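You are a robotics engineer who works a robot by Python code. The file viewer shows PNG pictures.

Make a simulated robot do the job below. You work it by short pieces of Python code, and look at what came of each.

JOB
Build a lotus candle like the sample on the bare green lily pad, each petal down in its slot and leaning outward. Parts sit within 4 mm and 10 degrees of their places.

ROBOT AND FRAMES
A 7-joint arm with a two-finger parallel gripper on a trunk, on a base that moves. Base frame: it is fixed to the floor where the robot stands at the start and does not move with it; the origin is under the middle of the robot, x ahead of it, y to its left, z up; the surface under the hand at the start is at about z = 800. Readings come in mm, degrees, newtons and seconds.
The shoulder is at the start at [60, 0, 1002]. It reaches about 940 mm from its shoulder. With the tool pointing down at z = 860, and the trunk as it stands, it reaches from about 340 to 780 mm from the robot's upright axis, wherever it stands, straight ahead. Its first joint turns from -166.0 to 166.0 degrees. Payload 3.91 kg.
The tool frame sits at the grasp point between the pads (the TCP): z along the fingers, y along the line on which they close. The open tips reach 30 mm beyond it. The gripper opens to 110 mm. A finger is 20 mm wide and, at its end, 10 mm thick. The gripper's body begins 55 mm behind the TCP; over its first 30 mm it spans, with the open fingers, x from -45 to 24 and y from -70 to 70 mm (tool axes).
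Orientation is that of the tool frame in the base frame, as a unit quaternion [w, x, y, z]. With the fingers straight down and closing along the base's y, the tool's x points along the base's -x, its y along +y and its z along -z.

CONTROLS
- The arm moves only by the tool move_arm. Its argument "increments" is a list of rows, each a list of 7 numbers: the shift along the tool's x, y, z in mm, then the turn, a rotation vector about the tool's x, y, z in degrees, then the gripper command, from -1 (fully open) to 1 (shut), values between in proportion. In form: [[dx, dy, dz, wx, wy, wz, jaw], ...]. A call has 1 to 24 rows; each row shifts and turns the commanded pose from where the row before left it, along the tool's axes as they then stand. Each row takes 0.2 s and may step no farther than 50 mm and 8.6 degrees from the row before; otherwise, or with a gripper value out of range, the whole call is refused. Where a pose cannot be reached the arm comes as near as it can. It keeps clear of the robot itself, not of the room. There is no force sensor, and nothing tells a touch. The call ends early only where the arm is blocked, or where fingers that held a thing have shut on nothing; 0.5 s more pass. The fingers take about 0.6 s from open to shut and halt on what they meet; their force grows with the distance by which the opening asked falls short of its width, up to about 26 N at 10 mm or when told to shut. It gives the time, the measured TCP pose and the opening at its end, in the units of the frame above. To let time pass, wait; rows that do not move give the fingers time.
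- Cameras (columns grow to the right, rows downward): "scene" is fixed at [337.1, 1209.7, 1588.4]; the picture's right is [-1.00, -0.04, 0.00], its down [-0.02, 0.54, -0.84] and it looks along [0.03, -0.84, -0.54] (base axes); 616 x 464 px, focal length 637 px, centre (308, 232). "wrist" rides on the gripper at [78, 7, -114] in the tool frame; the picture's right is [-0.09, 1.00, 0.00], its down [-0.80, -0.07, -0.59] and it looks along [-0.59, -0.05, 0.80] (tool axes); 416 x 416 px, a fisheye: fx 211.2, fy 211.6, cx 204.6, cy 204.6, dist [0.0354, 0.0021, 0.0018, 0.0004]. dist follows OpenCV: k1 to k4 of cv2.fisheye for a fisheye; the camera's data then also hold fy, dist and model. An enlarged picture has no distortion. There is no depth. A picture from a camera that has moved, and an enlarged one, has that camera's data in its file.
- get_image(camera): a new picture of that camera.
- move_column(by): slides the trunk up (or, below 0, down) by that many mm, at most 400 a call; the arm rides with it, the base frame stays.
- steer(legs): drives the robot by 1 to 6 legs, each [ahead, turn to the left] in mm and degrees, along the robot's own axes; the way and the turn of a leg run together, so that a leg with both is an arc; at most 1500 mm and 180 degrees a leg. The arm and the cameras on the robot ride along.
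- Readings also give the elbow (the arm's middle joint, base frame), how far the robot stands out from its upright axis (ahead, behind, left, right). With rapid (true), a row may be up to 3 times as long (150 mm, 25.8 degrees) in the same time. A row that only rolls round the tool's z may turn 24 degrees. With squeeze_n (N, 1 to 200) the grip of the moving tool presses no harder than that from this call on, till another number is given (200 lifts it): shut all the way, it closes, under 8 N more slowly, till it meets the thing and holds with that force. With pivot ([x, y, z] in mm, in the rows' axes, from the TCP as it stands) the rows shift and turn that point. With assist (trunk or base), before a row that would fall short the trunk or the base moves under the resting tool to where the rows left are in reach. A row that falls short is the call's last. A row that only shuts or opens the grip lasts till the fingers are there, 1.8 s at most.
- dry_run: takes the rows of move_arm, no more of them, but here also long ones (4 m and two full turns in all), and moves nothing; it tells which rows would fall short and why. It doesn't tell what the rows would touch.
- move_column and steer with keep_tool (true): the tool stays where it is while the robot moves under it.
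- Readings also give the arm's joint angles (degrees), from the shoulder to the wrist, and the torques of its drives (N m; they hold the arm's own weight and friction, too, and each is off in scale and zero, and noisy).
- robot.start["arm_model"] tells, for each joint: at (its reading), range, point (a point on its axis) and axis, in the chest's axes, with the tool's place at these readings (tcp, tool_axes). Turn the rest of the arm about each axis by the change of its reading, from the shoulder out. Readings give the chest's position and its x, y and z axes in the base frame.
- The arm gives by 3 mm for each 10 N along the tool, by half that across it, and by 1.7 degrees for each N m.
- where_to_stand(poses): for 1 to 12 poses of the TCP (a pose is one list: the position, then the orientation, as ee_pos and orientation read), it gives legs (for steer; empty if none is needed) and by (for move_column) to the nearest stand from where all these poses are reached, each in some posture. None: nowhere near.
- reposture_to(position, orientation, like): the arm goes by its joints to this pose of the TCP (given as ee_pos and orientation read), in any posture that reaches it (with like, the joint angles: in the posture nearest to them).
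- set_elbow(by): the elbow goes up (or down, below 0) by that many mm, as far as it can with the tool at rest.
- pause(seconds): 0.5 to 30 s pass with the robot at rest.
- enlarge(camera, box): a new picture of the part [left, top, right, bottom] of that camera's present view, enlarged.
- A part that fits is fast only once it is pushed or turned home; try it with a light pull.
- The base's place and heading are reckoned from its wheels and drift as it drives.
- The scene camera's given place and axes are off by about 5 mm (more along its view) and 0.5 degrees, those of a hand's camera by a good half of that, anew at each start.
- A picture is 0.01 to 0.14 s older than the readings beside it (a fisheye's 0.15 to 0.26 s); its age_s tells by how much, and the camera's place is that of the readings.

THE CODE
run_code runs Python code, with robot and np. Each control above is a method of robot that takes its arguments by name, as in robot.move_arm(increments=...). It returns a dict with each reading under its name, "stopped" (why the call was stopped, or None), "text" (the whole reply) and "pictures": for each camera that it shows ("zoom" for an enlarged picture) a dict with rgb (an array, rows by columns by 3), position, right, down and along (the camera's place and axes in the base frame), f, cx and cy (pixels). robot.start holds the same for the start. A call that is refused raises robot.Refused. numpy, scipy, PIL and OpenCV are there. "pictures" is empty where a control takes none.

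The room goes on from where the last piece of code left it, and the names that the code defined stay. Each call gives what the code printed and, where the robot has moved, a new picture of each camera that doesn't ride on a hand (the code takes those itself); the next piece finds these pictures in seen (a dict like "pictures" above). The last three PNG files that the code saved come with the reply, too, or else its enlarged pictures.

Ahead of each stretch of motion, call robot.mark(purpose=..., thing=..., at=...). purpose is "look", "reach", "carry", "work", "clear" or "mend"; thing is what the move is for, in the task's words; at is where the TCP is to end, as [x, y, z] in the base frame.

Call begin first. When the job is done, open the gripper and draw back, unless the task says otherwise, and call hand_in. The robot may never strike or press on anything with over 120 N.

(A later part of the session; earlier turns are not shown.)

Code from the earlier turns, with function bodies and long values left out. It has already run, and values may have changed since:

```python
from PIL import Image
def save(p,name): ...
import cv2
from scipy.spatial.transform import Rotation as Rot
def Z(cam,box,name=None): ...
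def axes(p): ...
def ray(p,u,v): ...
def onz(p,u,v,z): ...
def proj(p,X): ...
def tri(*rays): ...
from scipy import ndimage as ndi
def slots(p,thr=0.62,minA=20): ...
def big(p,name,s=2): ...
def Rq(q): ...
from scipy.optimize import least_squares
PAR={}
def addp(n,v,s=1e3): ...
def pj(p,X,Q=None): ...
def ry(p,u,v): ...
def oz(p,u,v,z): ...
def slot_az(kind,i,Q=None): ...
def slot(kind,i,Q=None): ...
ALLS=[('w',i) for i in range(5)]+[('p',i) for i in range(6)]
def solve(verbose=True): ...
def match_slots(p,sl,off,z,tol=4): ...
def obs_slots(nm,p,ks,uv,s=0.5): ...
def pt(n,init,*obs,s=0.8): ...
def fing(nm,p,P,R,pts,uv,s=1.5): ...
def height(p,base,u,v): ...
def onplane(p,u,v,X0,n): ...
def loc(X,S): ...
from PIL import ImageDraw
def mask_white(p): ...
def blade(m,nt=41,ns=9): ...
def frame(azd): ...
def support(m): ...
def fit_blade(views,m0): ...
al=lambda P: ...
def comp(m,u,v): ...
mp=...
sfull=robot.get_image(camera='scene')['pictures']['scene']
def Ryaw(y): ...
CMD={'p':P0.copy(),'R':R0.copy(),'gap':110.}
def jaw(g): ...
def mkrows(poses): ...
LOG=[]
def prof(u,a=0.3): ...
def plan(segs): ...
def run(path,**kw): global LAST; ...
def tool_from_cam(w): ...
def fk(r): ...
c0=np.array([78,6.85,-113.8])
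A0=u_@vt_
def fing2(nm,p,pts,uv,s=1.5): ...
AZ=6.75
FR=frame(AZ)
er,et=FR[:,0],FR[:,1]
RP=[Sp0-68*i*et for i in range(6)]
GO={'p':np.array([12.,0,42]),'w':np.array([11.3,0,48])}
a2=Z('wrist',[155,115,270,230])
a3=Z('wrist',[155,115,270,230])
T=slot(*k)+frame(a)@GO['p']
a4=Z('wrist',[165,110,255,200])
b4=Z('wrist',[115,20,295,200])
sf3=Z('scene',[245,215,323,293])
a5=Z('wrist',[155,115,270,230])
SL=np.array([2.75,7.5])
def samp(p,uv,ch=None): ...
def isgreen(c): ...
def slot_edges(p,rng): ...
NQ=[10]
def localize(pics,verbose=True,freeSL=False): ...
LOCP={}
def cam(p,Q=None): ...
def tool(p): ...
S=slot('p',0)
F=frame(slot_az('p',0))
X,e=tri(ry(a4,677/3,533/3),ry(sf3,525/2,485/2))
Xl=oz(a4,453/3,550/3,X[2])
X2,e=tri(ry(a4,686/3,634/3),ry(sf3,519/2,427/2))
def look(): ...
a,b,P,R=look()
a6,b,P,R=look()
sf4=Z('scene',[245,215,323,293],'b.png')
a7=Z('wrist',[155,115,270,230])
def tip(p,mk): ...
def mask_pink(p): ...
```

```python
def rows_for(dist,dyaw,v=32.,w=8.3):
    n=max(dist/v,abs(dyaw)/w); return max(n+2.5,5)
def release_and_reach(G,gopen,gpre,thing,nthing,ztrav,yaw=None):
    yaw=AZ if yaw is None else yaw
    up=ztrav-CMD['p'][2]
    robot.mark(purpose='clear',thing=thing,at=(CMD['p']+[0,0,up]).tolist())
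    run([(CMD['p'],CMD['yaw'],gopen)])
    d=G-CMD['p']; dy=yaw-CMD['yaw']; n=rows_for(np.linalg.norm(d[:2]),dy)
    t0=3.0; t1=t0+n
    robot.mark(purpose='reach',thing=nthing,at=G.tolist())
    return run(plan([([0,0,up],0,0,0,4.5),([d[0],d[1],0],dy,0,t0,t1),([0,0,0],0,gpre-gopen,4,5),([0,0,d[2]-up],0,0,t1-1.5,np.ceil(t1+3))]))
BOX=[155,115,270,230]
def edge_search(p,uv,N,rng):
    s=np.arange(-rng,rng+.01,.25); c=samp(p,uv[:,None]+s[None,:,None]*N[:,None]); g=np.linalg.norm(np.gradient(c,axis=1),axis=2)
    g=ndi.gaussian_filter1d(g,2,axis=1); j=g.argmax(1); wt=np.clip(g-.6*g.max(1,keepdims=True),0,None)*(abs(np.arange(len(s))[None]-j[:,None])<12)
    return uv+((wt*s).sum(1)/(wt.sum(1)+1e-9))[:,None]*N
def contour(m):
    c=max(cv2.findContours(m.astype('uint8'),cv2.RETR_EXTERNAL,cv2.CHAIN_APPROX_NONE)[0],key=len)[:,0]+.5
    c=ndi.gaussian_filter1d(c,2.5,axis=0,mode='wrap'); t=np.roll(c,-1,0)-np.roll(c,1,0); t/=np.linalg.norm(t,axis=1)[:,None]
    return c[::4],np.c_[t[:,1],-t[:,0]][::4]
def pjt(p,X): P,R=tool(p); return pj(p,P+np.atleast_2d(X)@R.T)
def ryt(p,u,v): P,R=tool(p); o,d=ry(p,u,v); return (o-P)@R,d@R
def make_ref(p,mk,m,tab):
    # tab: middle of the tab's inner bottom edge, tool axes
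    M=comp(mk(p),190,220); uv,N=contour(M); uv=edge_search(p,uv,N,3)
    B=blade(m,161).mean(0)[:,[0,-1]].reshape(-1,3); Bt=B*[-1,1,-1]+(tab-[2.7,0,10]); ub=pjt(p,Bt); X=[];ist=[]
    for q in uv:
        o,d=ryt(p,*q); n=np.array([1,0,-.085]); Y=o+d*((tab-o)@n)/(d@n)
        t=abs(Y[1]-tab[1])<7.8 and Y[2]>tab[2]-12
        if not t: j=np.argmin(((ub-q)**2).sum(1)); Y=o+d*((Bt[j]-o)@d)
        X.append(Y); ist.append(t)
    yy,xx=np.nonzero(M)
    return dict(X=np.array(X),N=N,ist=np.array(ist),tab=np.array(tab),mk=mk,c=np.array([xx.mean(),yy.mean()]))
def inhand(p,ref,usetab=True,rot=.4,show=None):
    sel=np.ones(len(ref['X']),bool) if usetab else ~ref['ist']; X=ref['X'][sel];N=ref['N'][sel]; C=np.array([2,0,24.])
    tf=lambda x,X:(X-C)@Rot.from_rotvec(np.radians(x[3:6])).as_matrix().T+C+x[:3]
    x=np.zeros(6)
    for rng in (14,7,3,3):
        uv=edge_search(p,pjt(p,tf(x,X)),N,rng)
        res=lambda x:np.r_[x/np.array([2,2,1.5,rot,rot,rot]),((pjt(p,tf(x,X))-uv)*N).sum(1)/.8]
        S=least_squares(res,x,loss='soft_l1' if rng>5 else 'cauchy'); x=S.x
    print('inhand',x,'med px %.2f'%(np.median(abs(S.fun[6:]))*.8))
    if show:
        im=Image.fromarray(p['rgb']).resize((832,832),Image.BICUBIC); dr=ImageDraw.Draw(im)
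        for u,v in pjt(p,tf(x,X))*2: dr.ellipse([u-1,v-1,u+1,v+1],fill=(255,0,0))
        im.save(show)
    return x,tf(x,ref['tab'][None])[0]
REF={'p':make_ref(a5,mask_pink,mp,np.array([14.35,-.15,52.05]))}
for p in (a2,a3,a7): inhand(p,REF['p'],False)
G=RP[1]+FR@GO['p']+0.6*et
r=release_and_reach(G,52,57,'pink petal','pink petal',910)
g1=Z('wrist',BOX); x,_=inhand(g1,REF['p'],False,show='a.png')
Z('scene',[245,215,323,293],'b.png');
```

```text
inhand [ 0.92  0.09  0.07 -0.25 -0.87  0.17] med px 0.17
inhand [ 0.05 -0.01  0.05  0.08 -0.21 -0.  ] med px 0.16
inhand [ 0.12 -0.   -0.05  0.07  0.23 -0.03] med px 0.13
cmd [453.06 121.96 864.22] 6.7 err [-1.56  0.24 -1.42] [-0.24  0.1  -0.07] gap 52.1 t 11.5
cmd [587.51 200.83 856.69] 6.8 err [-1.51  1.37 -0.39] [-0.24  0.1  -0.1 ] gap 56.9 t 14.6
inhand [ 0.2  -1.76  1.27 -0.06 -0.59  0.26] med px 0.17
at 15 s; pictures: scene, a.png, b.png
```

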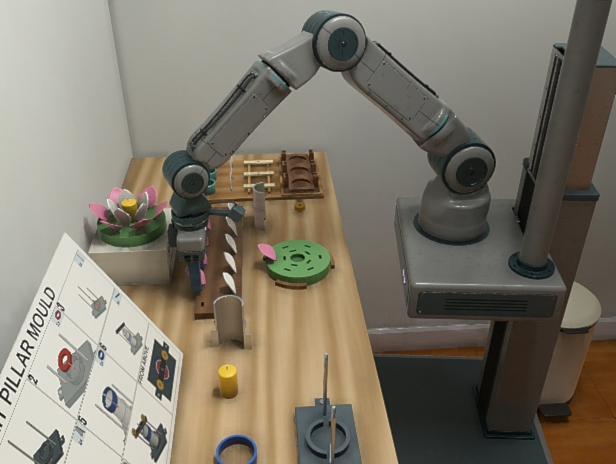

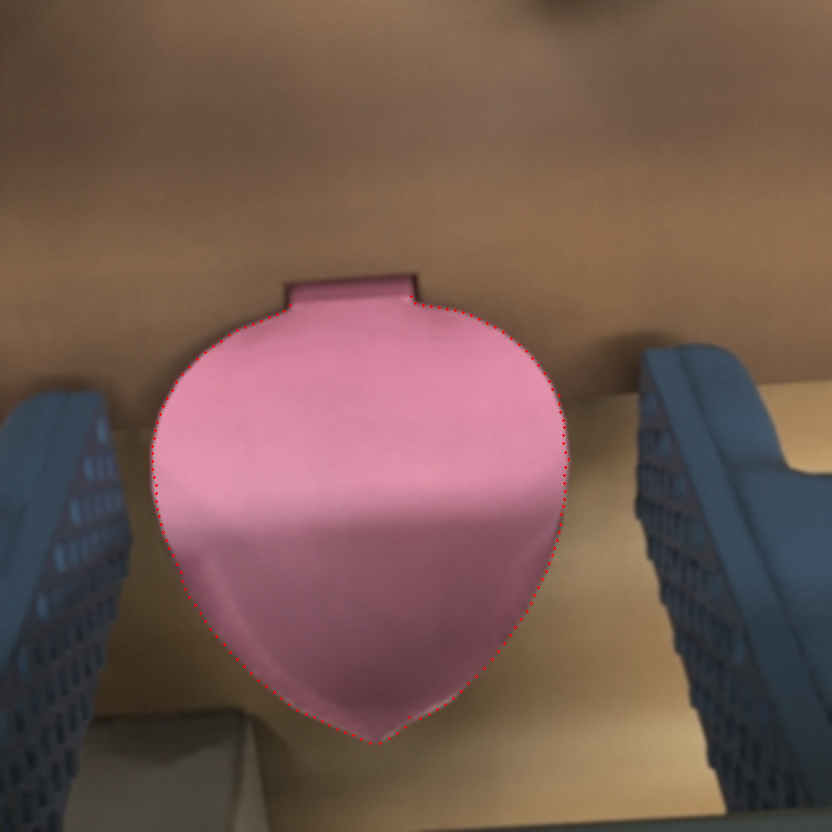

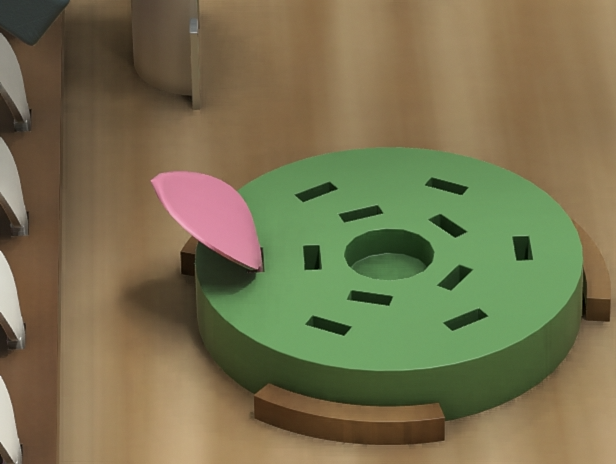

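```python
NAME={'p':'pink petal','w':'white petal'}
OFF=np.array([0.2,1.2,0.8])
def grip(x,kind):
    d=CMD['R']@x[:3]
    robot.mark(purpose='reach',thing=NAME[kind],at=(CMD['p']+d).tolist())
    path=[(CMD['p']+d,CMD['yaw'],CMD['gap']),(CMD['p']+d,CMD['yaw'],0)] if (abs(x[1])>.35 or abs(x[0])>.7 or abs(x[2])>1) else [(CMD['p'],CMD['yaw'],0)]
    return run(path,squeeze_n=12)
def yaw_of(k):
    a=slot_az(*k); return a-360 if a>200 else a
def carry(k,ztrav,hover=4.5):
    a=yaw_of(k); T=slot(*k)+frame(a)@GO[k[0]]
    robot.mark(purpose='carry',thing=NAME[k[0]],at=T.tolist())
    d=T+[0,0,10+hover]-OFF-CMD['p']; up=ztrav-CMD['p'][2]; dy=a-CMD['yaw']; n=rows_for(np.linalg.norm(d[:2]),dy); t0=4.; t1=t0+n
    return run(plan([([0,0,up],0,0,0,6),([d[0],d[1],0],dy,0,t0,t1),([0,0,d[2]-up],0,0,t1-1.3,np.ceil(t1+3.5))]))
def measure(k,usetab=True):
    global OFF,PIC
    a=Z('wrist',[165,110,255,200]); b=Z('wrist',[105,10,305,190]); c=Z('wrist',BOX); localize([a,b,c]); PIC=(a,b,c)
    P,R=tool(a); OFF=P-CMD['p']; print('tool-cmd',OFF,np.degrees(Rot.from_matrix(R@CMD['R'].T).as_rotvec()))
    x,t=inhand(c,REF[k[0]],usetab); F=frame(slot_az(*k)); e=(P+R@t-slot(*k))@F+[2.2,0,0]
    yd=R@Rot.from_rotvec(np.radians(x[3:])).as_matrix()[:,1]@F
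    print('tab off',e,'yaw %.2f'%np.degrees(np.arctan2(-yd[0],yd[1]))); big(a,'a.png',2)
    u,v=pj(sfull,slot(*k)+[0,0,15])[0]; s=Z('scene',[int(u-39),int(v-39),int(u+39),int(v+39)],'b.png'); PIC+=(s,)
    return e
r=grip(x,'p'); assert 42<r['finger_gap']<46
k=('p',1); r=carry(k,930); e=measure(k)
```

```text
cmd [587.52 199.06 855.42] 6.8 err [-2.12 -0.06  0.48] [-0.24  0.1  -0.1 ] gap 44.0 t 16.1
cmd [417.55 168.33 878.52] 66.7 err [ 0.15  0.57 -0.32] [-0.03 -0.16 -0.14] gap 43.8 t 20.1
loc [-2.27  1.18  2.19 -0.05 -0.46 -0.01  0.23  0.16  0.22] n [47, 180, 43] med 0.068
tool-cmd [-0.65  0.16  0.57] [-0.14 -0.44 -0.09]
inhand [-0.11  0.01 -2.52 -0.16 -0.03  0.24] med px 0.23
tab off [-1.28 -0.02  6.73] yaw -0.33
at 20 s; pictures: scene, a.png, b.png
```

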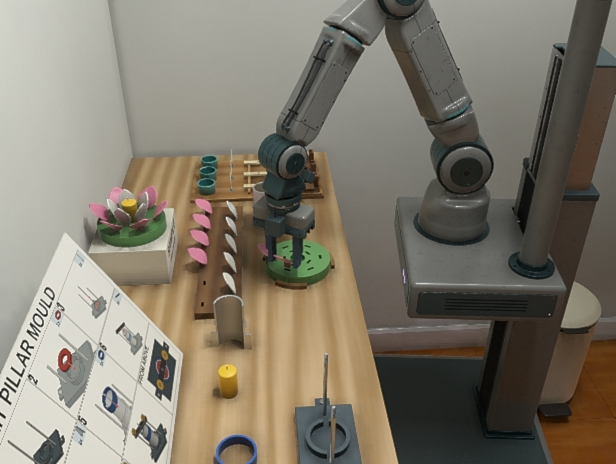

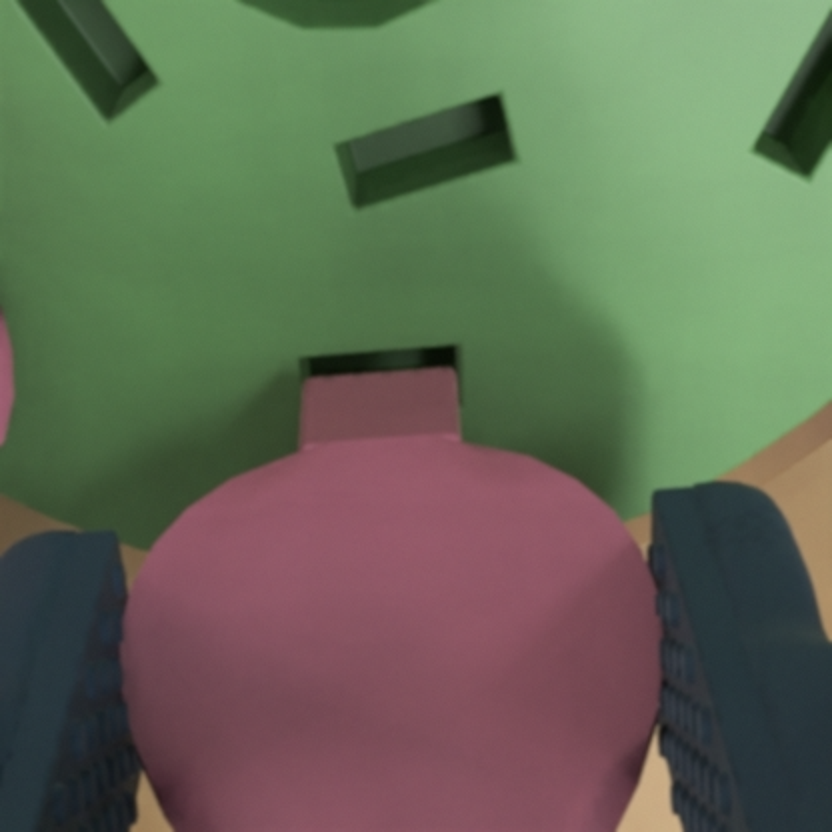

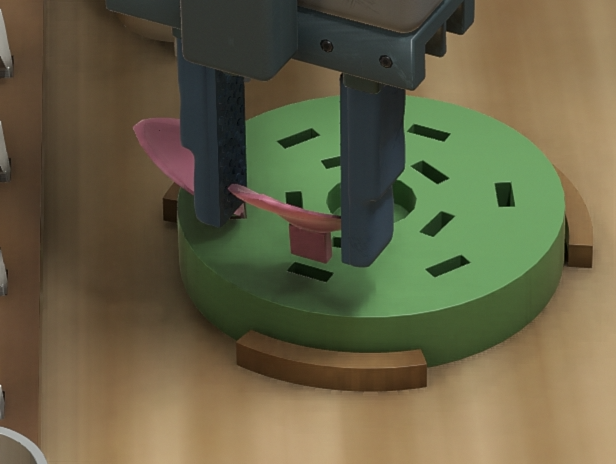

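```python
def tabcheck(k,e,s,name='a.png'):
    F=frame(slot_az(*k)); S=slot(*k); u,v=pj(s,S+[0,0,6])[0].astype(int); z=9
    im=Image.fromarray(s['rgb'][v-50:v+50,u-50:u+50]).resize((100*z,100*z),Image.BICUBIC); dr=ImageDraw.Draw(im)
    for c,h,col in ((e,(2.2,7),(255,255,0)),(np.zeros(3),(2.85,7.6),(0,255,255))):
        for a_,b_ in ((1,1),(1,-1),(-1,-1),(-1,1)):
            q=(pj(s,S+F@(c+[a_*h[0],b_*h[1],0]))[0]-[u-50,v-50])*z; dr.ellipse([q[0]-3,q[1]-3,q[0]+3,q[1]+3],fill=col)
    im.save(name)
e=measure(k); tabcheck(k,e,PIC[3],'c.png')
inhand(PIC[2],REF['p'],False,show='a.png')
for c,r_ in LOG: print(c['p'],fk(r_)[0]-c['p'],np.array(r_['ee_pos'])-c['p'],r_['chest position'])
```

```text
loc [-2.18  1.2   2.2  -0.06 -0.43 -0.01  0.22  0.16  0.22] n [47, 180, 43] med 0.067
tool-cmd [-0.62  0.16  0.56] [-0.15 -0.41 -0.09]
inhand [-0.11  0.01 -2.52 -0.13 -0.04  0.24] med px 0.21
tab off [-1.28 -0.04  6.71] yaw -0.34
inhand [ 0.05 -0.01 -2.58  0.09 -1.18  0.1 ] med px 0.19
[578.93 266.65 889.89] [-1.16 -0.81 -1.01] [-0.23  0.85 -1.19] [-0.8, -0.3, 1001.7]
[579.56 267.51 857.55] [-1.34 -0.91 -0.23] [-0.66 -0.51 -0.65] [-0.7, -0.3, 1001.7]
[579.56 267.51 857.55] [-0.99 -0.37  0.04] [-0.56 -0.31 -0.15] [-0.8, -0.4, 1001.7]
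[453.02 122.26 886.82] [-1.58 -0.96 -0.04] [-2.42 -0.96 -0.12] [-0.7, -0.4, 1001.7]
[453.32 122.29 876.52] [-1.74 -0.22 -0.34] [-1.32  0.81 -0.52] [-0.7, -0.3, 1001.7]
[453.06 121.96 864.22] [-1.56  0.34  0.29] [ 0.34  1.54 -0.72] [-1.0, -0.5, 1001.8]
[453.06 121.96 864.22] [-1.45  0.19 -1.96] [-1.56  0.24 -1.42] [-0.7, -0.4, 1001.6]
[587.51 200.83 856.69] [-2.26 -0.03 -0.66] [-1.51  1.37 -0.39] [-0.7, -0.4, 1001.7]
[587.52 199.06 855.42] [-1.46 -0.02 -1.44] [-2.12 -0.06  0.48] [-0.8, -0.4, 1001.7]
[417.55 168.33 878.52] [-1.75 -0.7  -0.57] [ 0.15  0.57 -0.32] [-0.6, -0.3, 1001.7]
at 20 s; pictures: b.png, c.png, a.png
```

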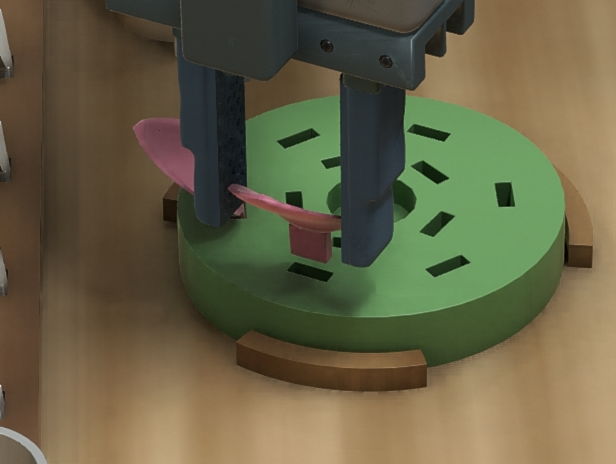

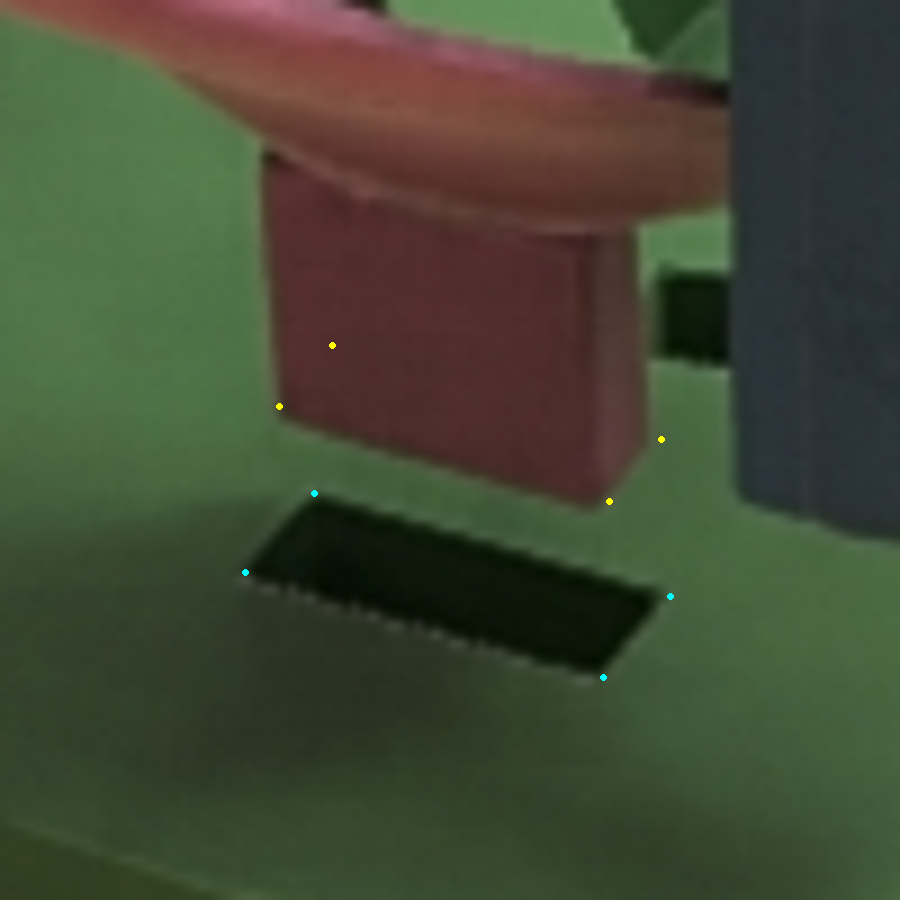

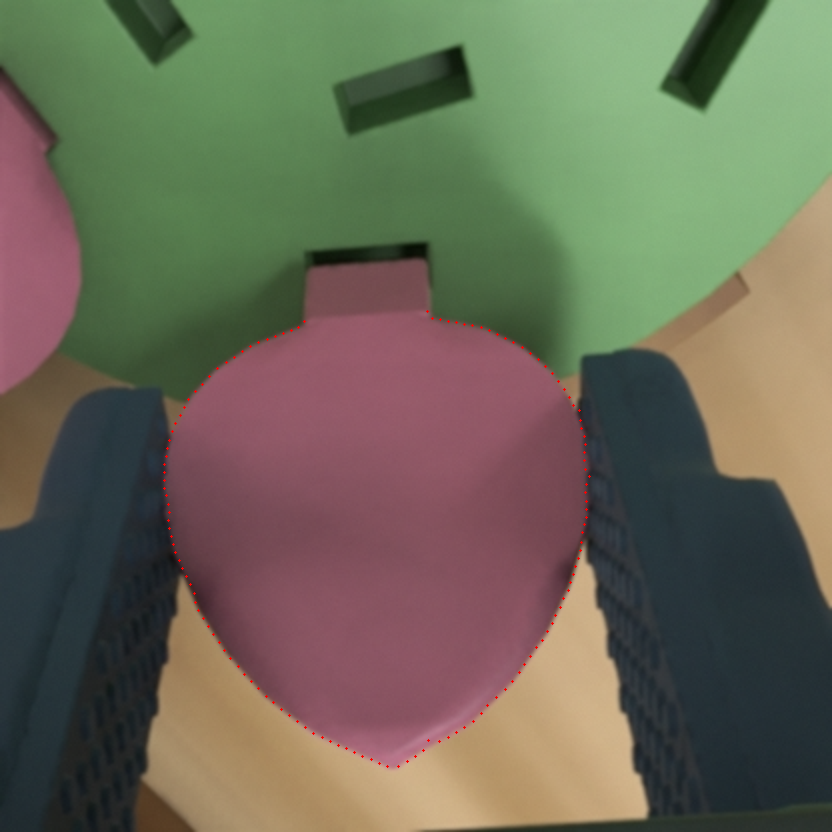

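```python
import time
_measure=measure
def measure(k,usetab=True):
    time.sleep(.6); return _measure(k,usetab)
def aligned(e): return abs(e[0])<.5 and abs(e[1])<.5
def to_mouth(k,e,h=1.8):
    F=frame(slot_az(*k)); return run(plan([(-F@[e[0],e[1],0],0,0,0,2),([0,0,min(0,h-e[2])],0,0,0,2)]))
def seat(k,e):
    F=frame(slot_az(*k)); return run(plan([(-F@[e[0],e[1],0],0,0,0,1),([0,0,-9.8-e[2]],0,0,0,4),(F@[-.2,0,0],0,0,2,4)]))
e[0]+=.1
to_mouth(k,e); e=measure(k); tabcheck(k,e,PIC[3],'c.png')
if aligned(e):
    seat(k,e); e=measure(k,False)
```

```text
cmd [417.99 169.43 873.6 ] 66.7 err [-0.59  1.07 -0.5 ] [-0.03 -0.16 -0.14] gap 43.8 t 20.8
loc [-0.97  1.47  2.03 -0.14 -0.28  0.09  0.22  0.16  0.22] n [44, 181, 48] med 0.061
tool-cmd [0.   0.64 1.19] [-0.14 -0.37 -0.11]
inhand [-0.12  0.01 -2.51 -0.16 -0.04  0.23] med px 0.23
tab off [ 0.58 -0.34  2.42] yaw -0.34
at 21 s; pictures: scene, a.png, b.png, c.png
```

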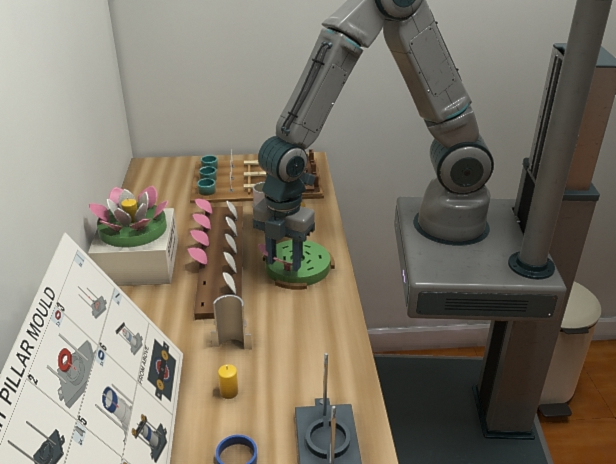

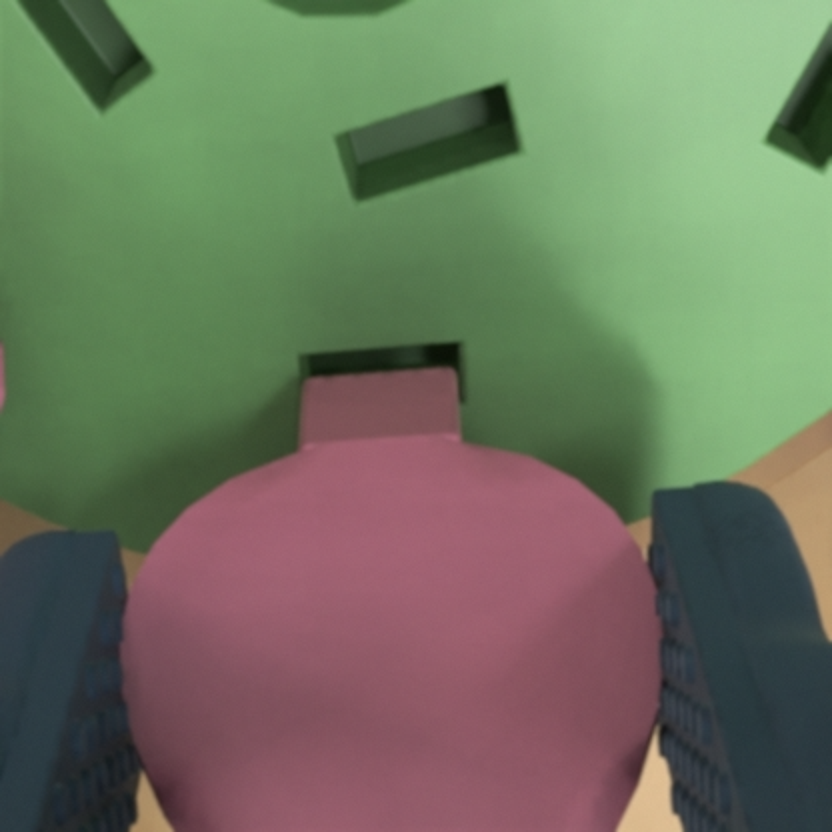

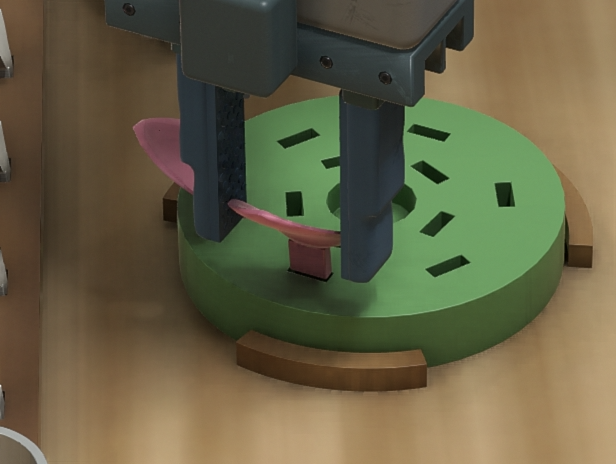

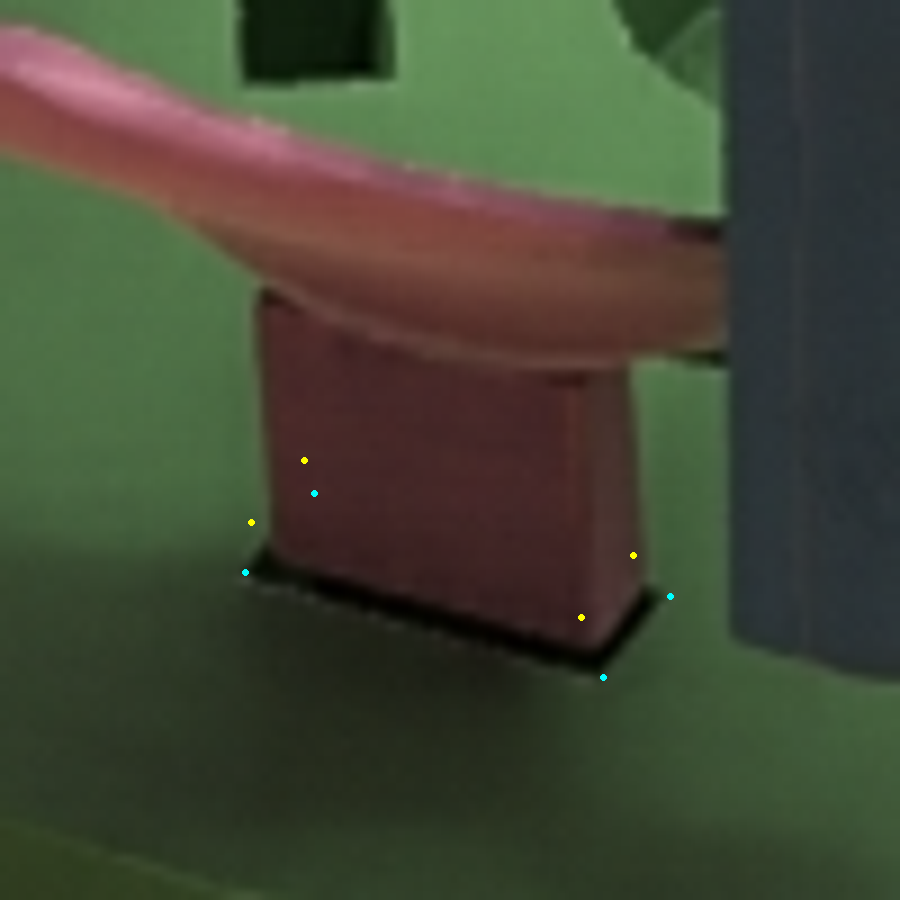

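```python
print([p['age_s'] for p in PIC])
e=measure(k); tabcheck(k,e,PIC[3],'c.png'); print([p['age_s'] for p in PIC]); print(fk(LAST)[0]-CMD['p'])
```

```text
[0.202, 0.202, 0.202, 0.046]
loc [-0.94  1.43  2.03 -0.12 -0.26  0.09  0.23  0.16  0.23] n [44, 181, 48] med 0.061
tool-cmd [0.02 0.62 1.2 ] [-0.13 -0.36 -0.12]
inhand [-0.12  0.01 -2.51 -0.16 -0.04  0.25] med px 0.22
tab off [ 0.58 -0.34  2.43] yaw -0.37
[0.202, 0.202, 0.202, 0.046]
[-1.98  0.1  -0.39]
at 21 s; pictures: a.png, b.png, c.png
```

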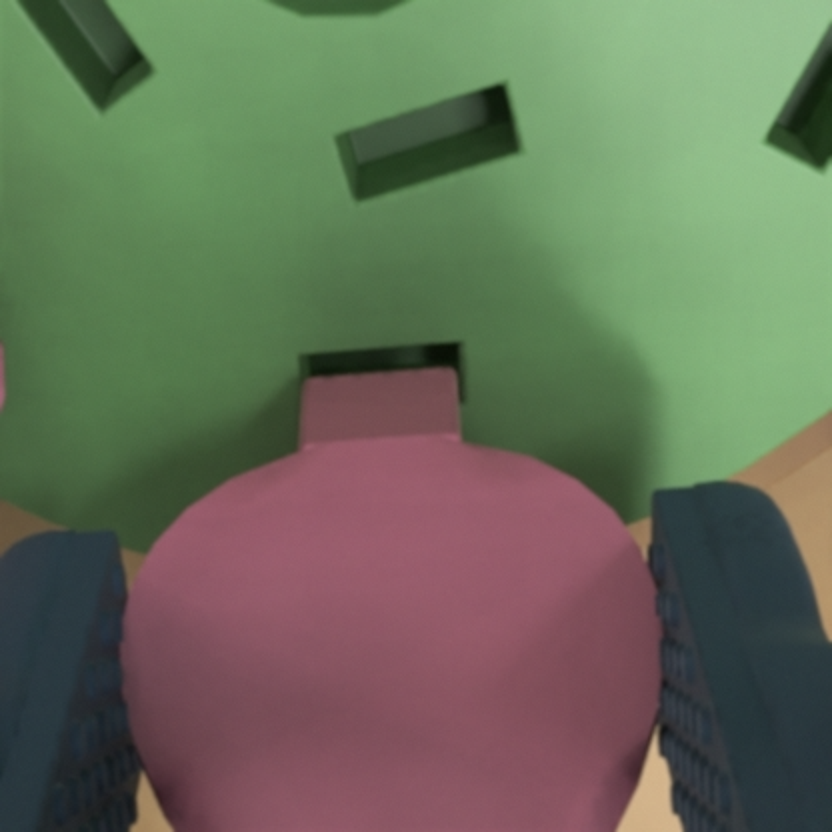

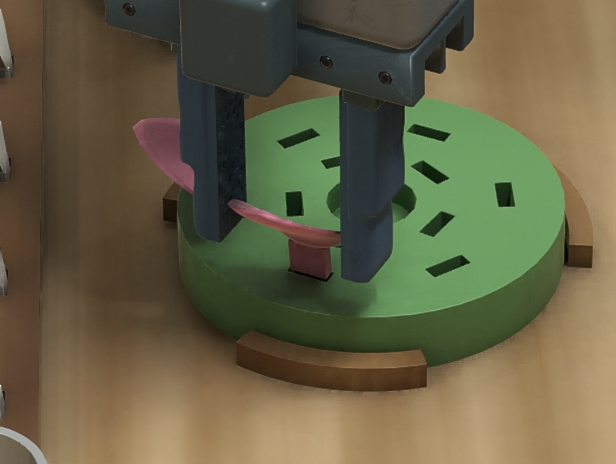

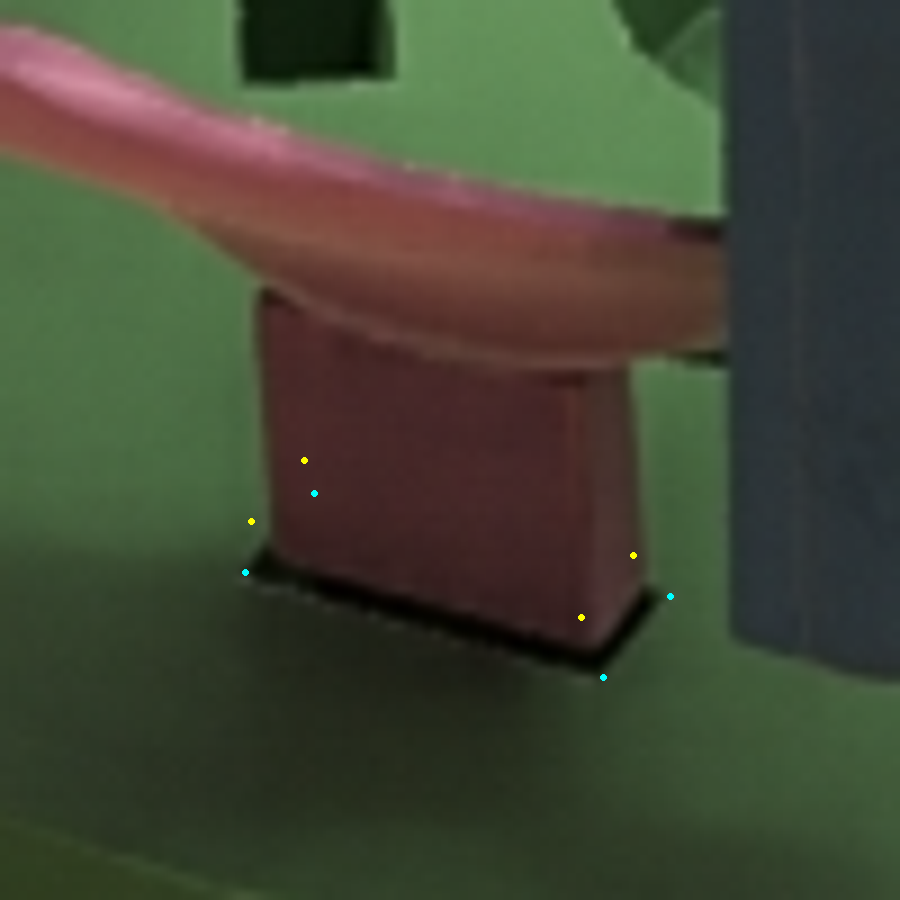

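```python
measure=_measure
r=robot.pause(seconds=0.5); print(fk(r)[0]-CMD['p'])
e=measure(k); tabcheck(k,e,PIC[3],'c.png')
```

```text
[-1.    0.16 -0.03]
loc [-1.57  1.78 -0.01 -0.07 -0.32  0.05  0.22  0.16  0.23] n [36, 180, 39] med 0.071
tool-cmd [ 0.02  0.74 -0.77] [-0.09 -0.4  -0.15]
inhand [-0.1   0.01 -2.54 -0.2  -0.02  0.23] med px 0.23
tab off [ 0.71 -0.29  0.49] yaw -0.38
at 21 s; pictures: scene, a.png, b.png, c.png
```

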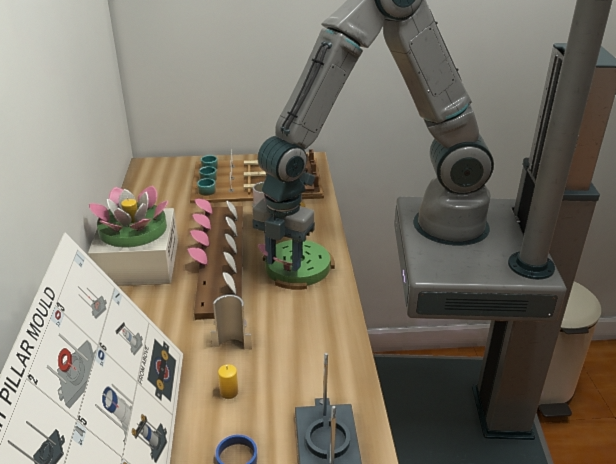

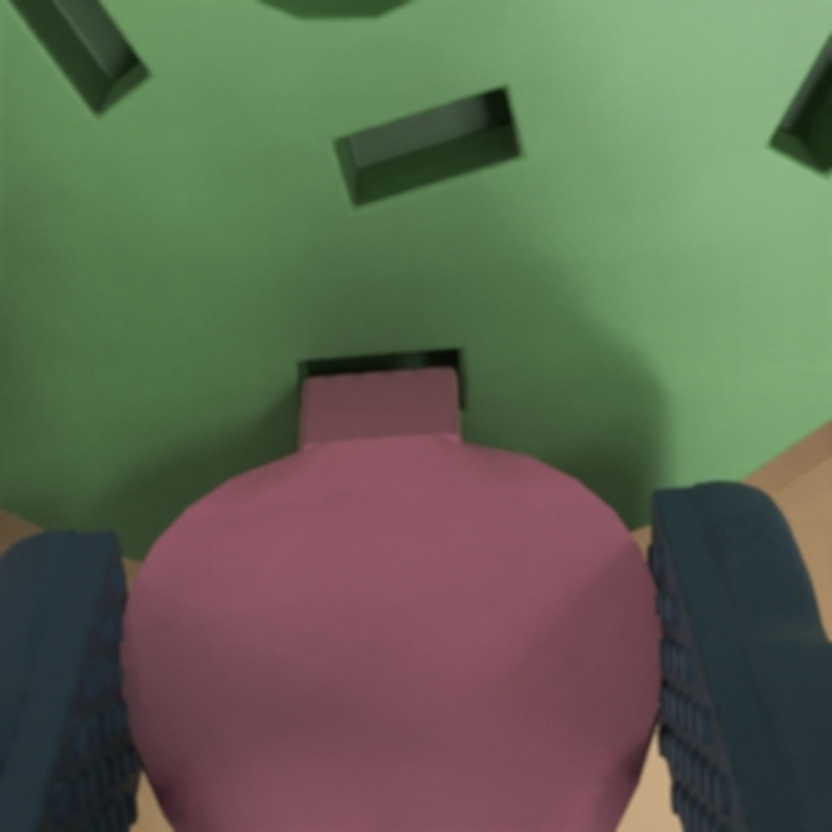

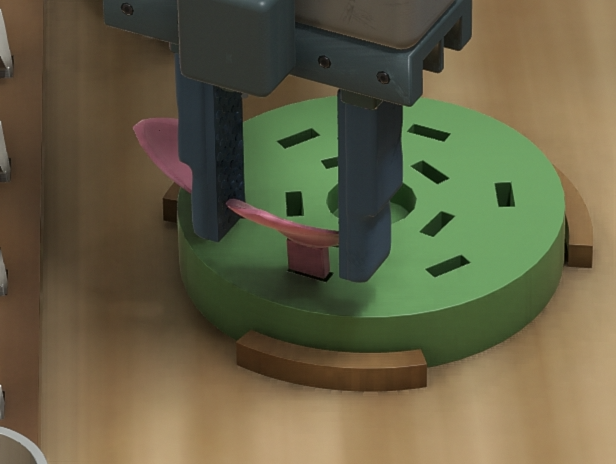

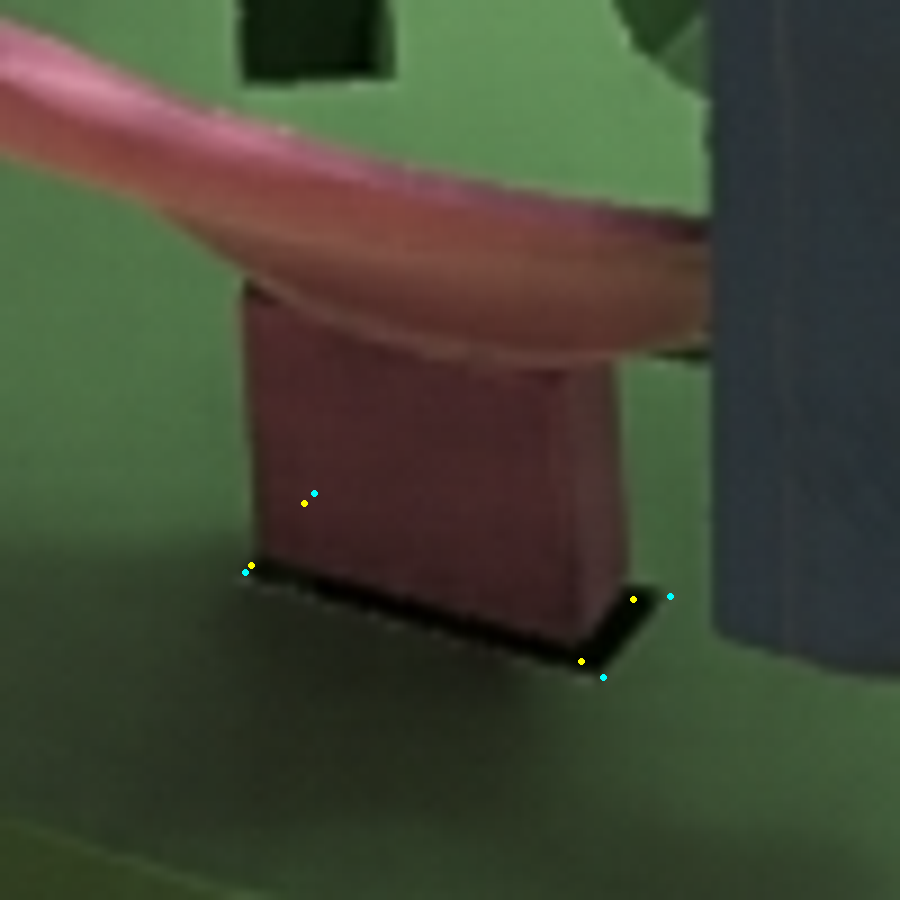

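```python
a,b,c,s=PIC; S=slot(*k); F=frame(slot_az(*k)); u,v=pj(s,S+[0,0,6])[0].astype(int)
P,R=tool(a); x,t=inhand(c,REF['p']); o=cam(a)[0]; Xw=P+R@t; d=(Xw-o)/np.linalg.norm(Xw-o)
obs=np.array([[255,552],[578,646],[630,579]])/9+[u-50,v-50]
offs=np.array([[4.4,-7,-.37],[4.4,7,-.37],[0,7,0]])@F.T
# local scene offset from the slot's own corners
so=np.array([[243,571],[601,676],[666,592]])/9+[u-50,v-50]-pj(s,S+np.array([[2.85,-7.6,0],[2.85,7.6,0],[-2.85,7.6,0]])@F.T); print(so)
Sx=least_squares(lambda l:(pj(s,Xw+l*d+offs)+so.mean(0)-obs).ravel(),[0.]); print(Sx.x,Sx.fun)
print('tab',(Xw+Sx.x*d-S)@F+[2.2,0,0]); lam=1+Sx.x[0]/np.linalg.norm(Xw-o); print(lam)
oc=(o-P)@R; print(oc, oc+(REF['p']['tab']-oc)*lam)
```

```text
inhand [-0.1   0.01 -2.54 -0.2  -0.02  0.23] med px 0.23
[[-0.26 -0.22]
 [-0.24 -0.11]
 [-0.55 -0.49]]
[-0.76] [-0.29  0.03  0.45  0.22  0.49 -0.12]
tab [ 0.43 -0.26  1.19]
0.9955836698399535
[  75.42    4.82 -110.1 ] [14.62 -0.13 51.33]
at 21 s; pictures: none, as the robot has not moved
```

```python
REF['p']['X']=oc+(REF['p']['X']-oc)*lam; REF['p']['tab']=oc+(REF['p']['tab']-oc)*lam
_plan=plan
def plan(segs):
    p=_plan(segs); return p+[p[-1]]*2   # time for the arm to settle before a wrist picture
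def seat(k,e,depth=9.6):
    F=frame(slot_az(*k)); return run(plan([(-F@[e[0],e[1],0],0,0,0,1),([0,0,-depth-e[2]],0,0,0.6,5),(F@[-.2,0,0],0,0,3,5)]))
e=np.array([.43,-.26,1.19])
seat(k,e); e=measure(k,False)
```

```text
cmd [417.5  168.95 862.81] 66.7 err [-1.    0.95  0.39] [-0.03 -0.16 -0.14] gap 43.8 t 22.8
loc [-0.75  0.98 -0.59 -0.08 -0.17  0.03  0.21  0.17  0.24] n [35, 180, 47] med 0.071
tool-cmd [-0.1   0.67 -0.07] [-0.22 -0.31 -0.11]
inhand [ 0.06 -0.01 -2.6   0.06 -1.18  0.08] med px 0.18
tab off [-0.03 -0.08 -9.04] yaw -0.18
at 23 s; pictures: scene, a.png, b.png
```

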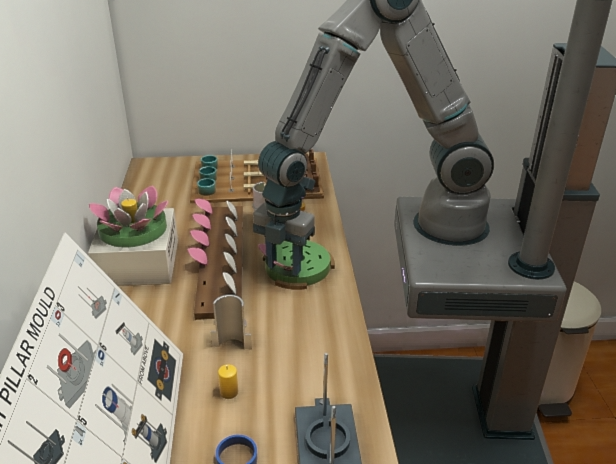

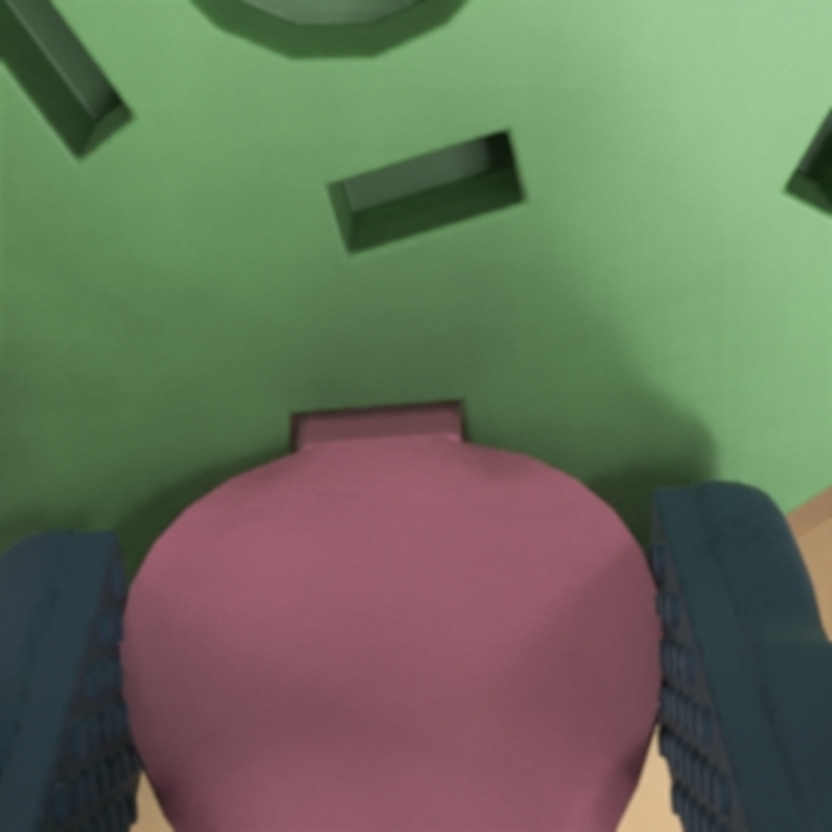

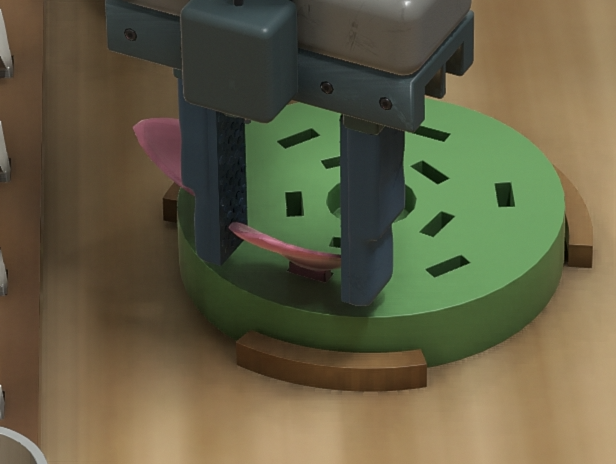

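```python
ROFF=np.array([0,-1.1,1.1])
G=RP[2]+FR@GO['p']+ROFF
r=release_and_reach(G,50,57,'pink petal','pink petal',910)
g1=Z('wrist',BOX); x,_=inhand(g1,REF['p'],False,show='a.png')
Z('scene',[245,205,345,305],'b.png'); Z('scene',[130,170,240,280],'c.png');
```

```text
cmd [417.5  168.95 862.81] 66.7 err [-0.9   1.05  0.19] [-0.03 -0.16 -0.14] gap 50.0 t 23.4
cmd [595.58 131.61 857.79] 6.8 err [-1.78  0.39  0.71] [ 0.09  0.35 -0.1 ] gap 56.8 t 27.1
inhand [-0.91  0.03  1.17 -0.13 -0.39  0.25] med px 0.19
at 27 s; pictures: scene, a.png, b.png, c.png
```

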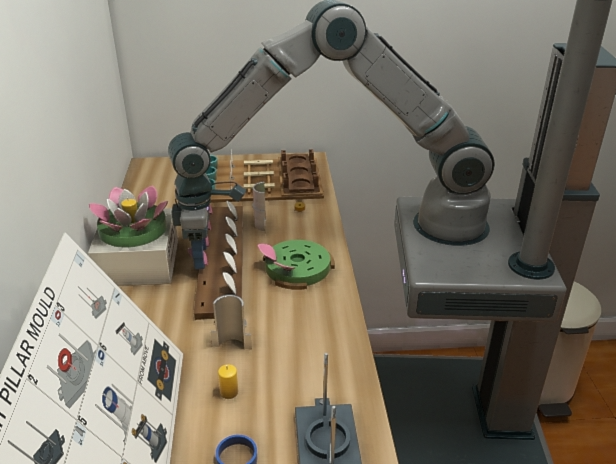

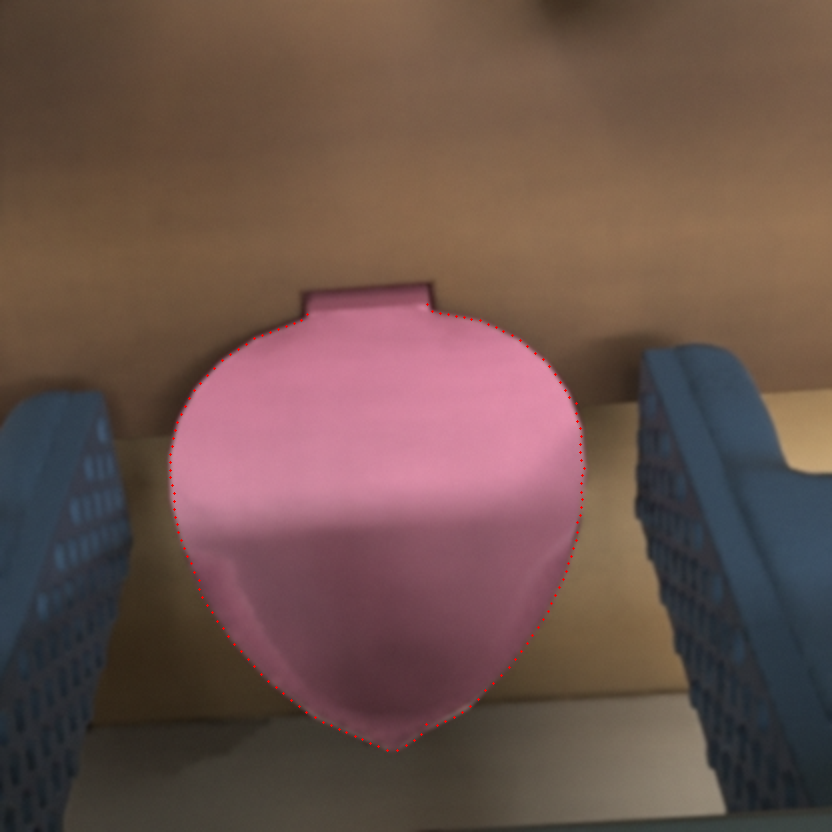

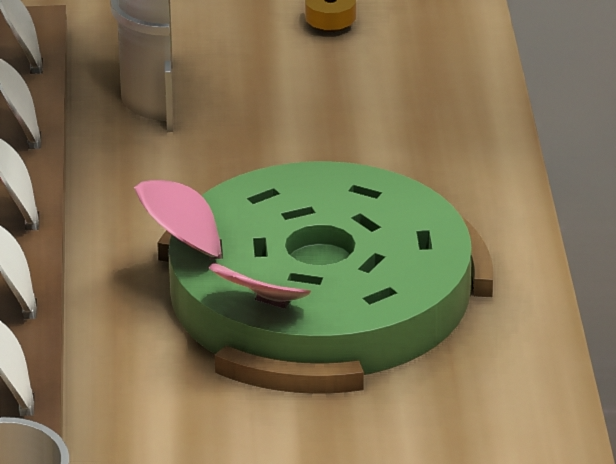

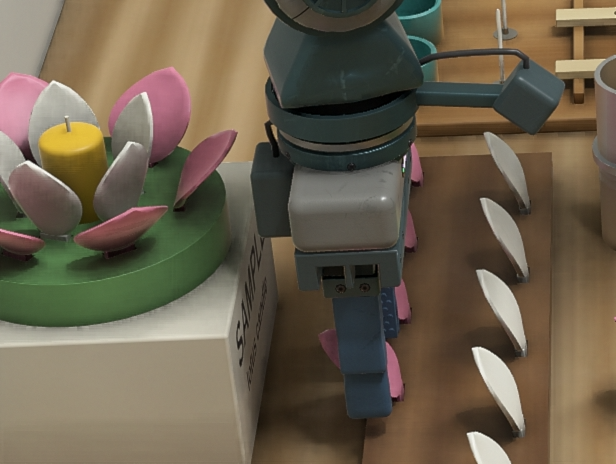

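```python
def grip(x,kind,lim=(2,.55,2.2)):
    global TAB
    d=CMD['R']@x[:3]; need=(abs(x[:3])>np.array(lim)).any()
    robot.mark(purpose='reach',thing=NAME[kind],at=(CMD['p']+d*need).tolist())
    path=[(CMD['p']+d,CMD['yaw'],CMD['gap']),(CMD['p']+d,CMD['yaw'],0)] if need else [(CMD['p'],CMD['yaw'],0)]
    r=run(path,squeeze_n=12)
    if kind in REF: x,TAB=inhand(Z('wrist',BOX),REF[kind],False,rot=.1)
    return r
def carry(k,ztrav,hover=3.5,off=np.array([-.1,.6,-.2])):
    a=yaw_of(k); T=slot(*k)+frame(a)@[TAB[0]-2.2,-TAB[1],TAB[2]-10]
    robot.mark(purpose='carry',thing=NAME[k[0]],at=T.tolist())
    d=T+[0,0,10+hover]-off-CMD['p']; up=ztrav-CMD['p'][2]; dy=a-CMD['yaw']; n=rows_for(np.linalg.norm(d[:2]),dy); t0=4.; t1=t0+n
    return run(plan([([0,0,up],0,0,0,6),([d[0],d[1],0],dy,0,t0,t1),([0,0,d[2]-up],0,0,t1-1.3,np.ceil(t1+3.5))]))
r=grip(x,'p'); assert 42<r['finger_gap']<46
k=('p',2); r=carry(k,932); e=measure(k); tabcheck(k,e,PIC[3],'c.png'); print(r['joint angles'])
```

```text
cmd [595.58 131.61 857.79] 6.8 err [-1.98 -0.51  0.51] [ 0.09  0.35 -0.1 ] gap 44.3 t 28.4
inhand [-1.01 -0.01  1.61 -1.16 -0.01  0.06] med px 0.20
cmd [359.98 161.81 879.46] 126.7 err [-0.18  1.49 -0.66] [-0.15 -0.05  0.2 ] gap 44.0 t 34.3
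loc [-0.09  0.02  0.23  0.19 -0.04 -0.01  0.16  0.13  0.18] n [42, 160, 43] med 0.071
tool-cmd [-0.32  0.75 -1.32] [-0.04 -0.18  0.13]
inhand [-1.16  0.06  2.03 -0.66  0.15  0.53] med px 0.21
tab off [ 0.2  -0.12  2.03] yaw -0.40
[7.4, 17.0, 40.0, 135.2, -20.3, 33.3, -78.4]
at 34 s; pictures: scene, a.png, b.png, c.png
```

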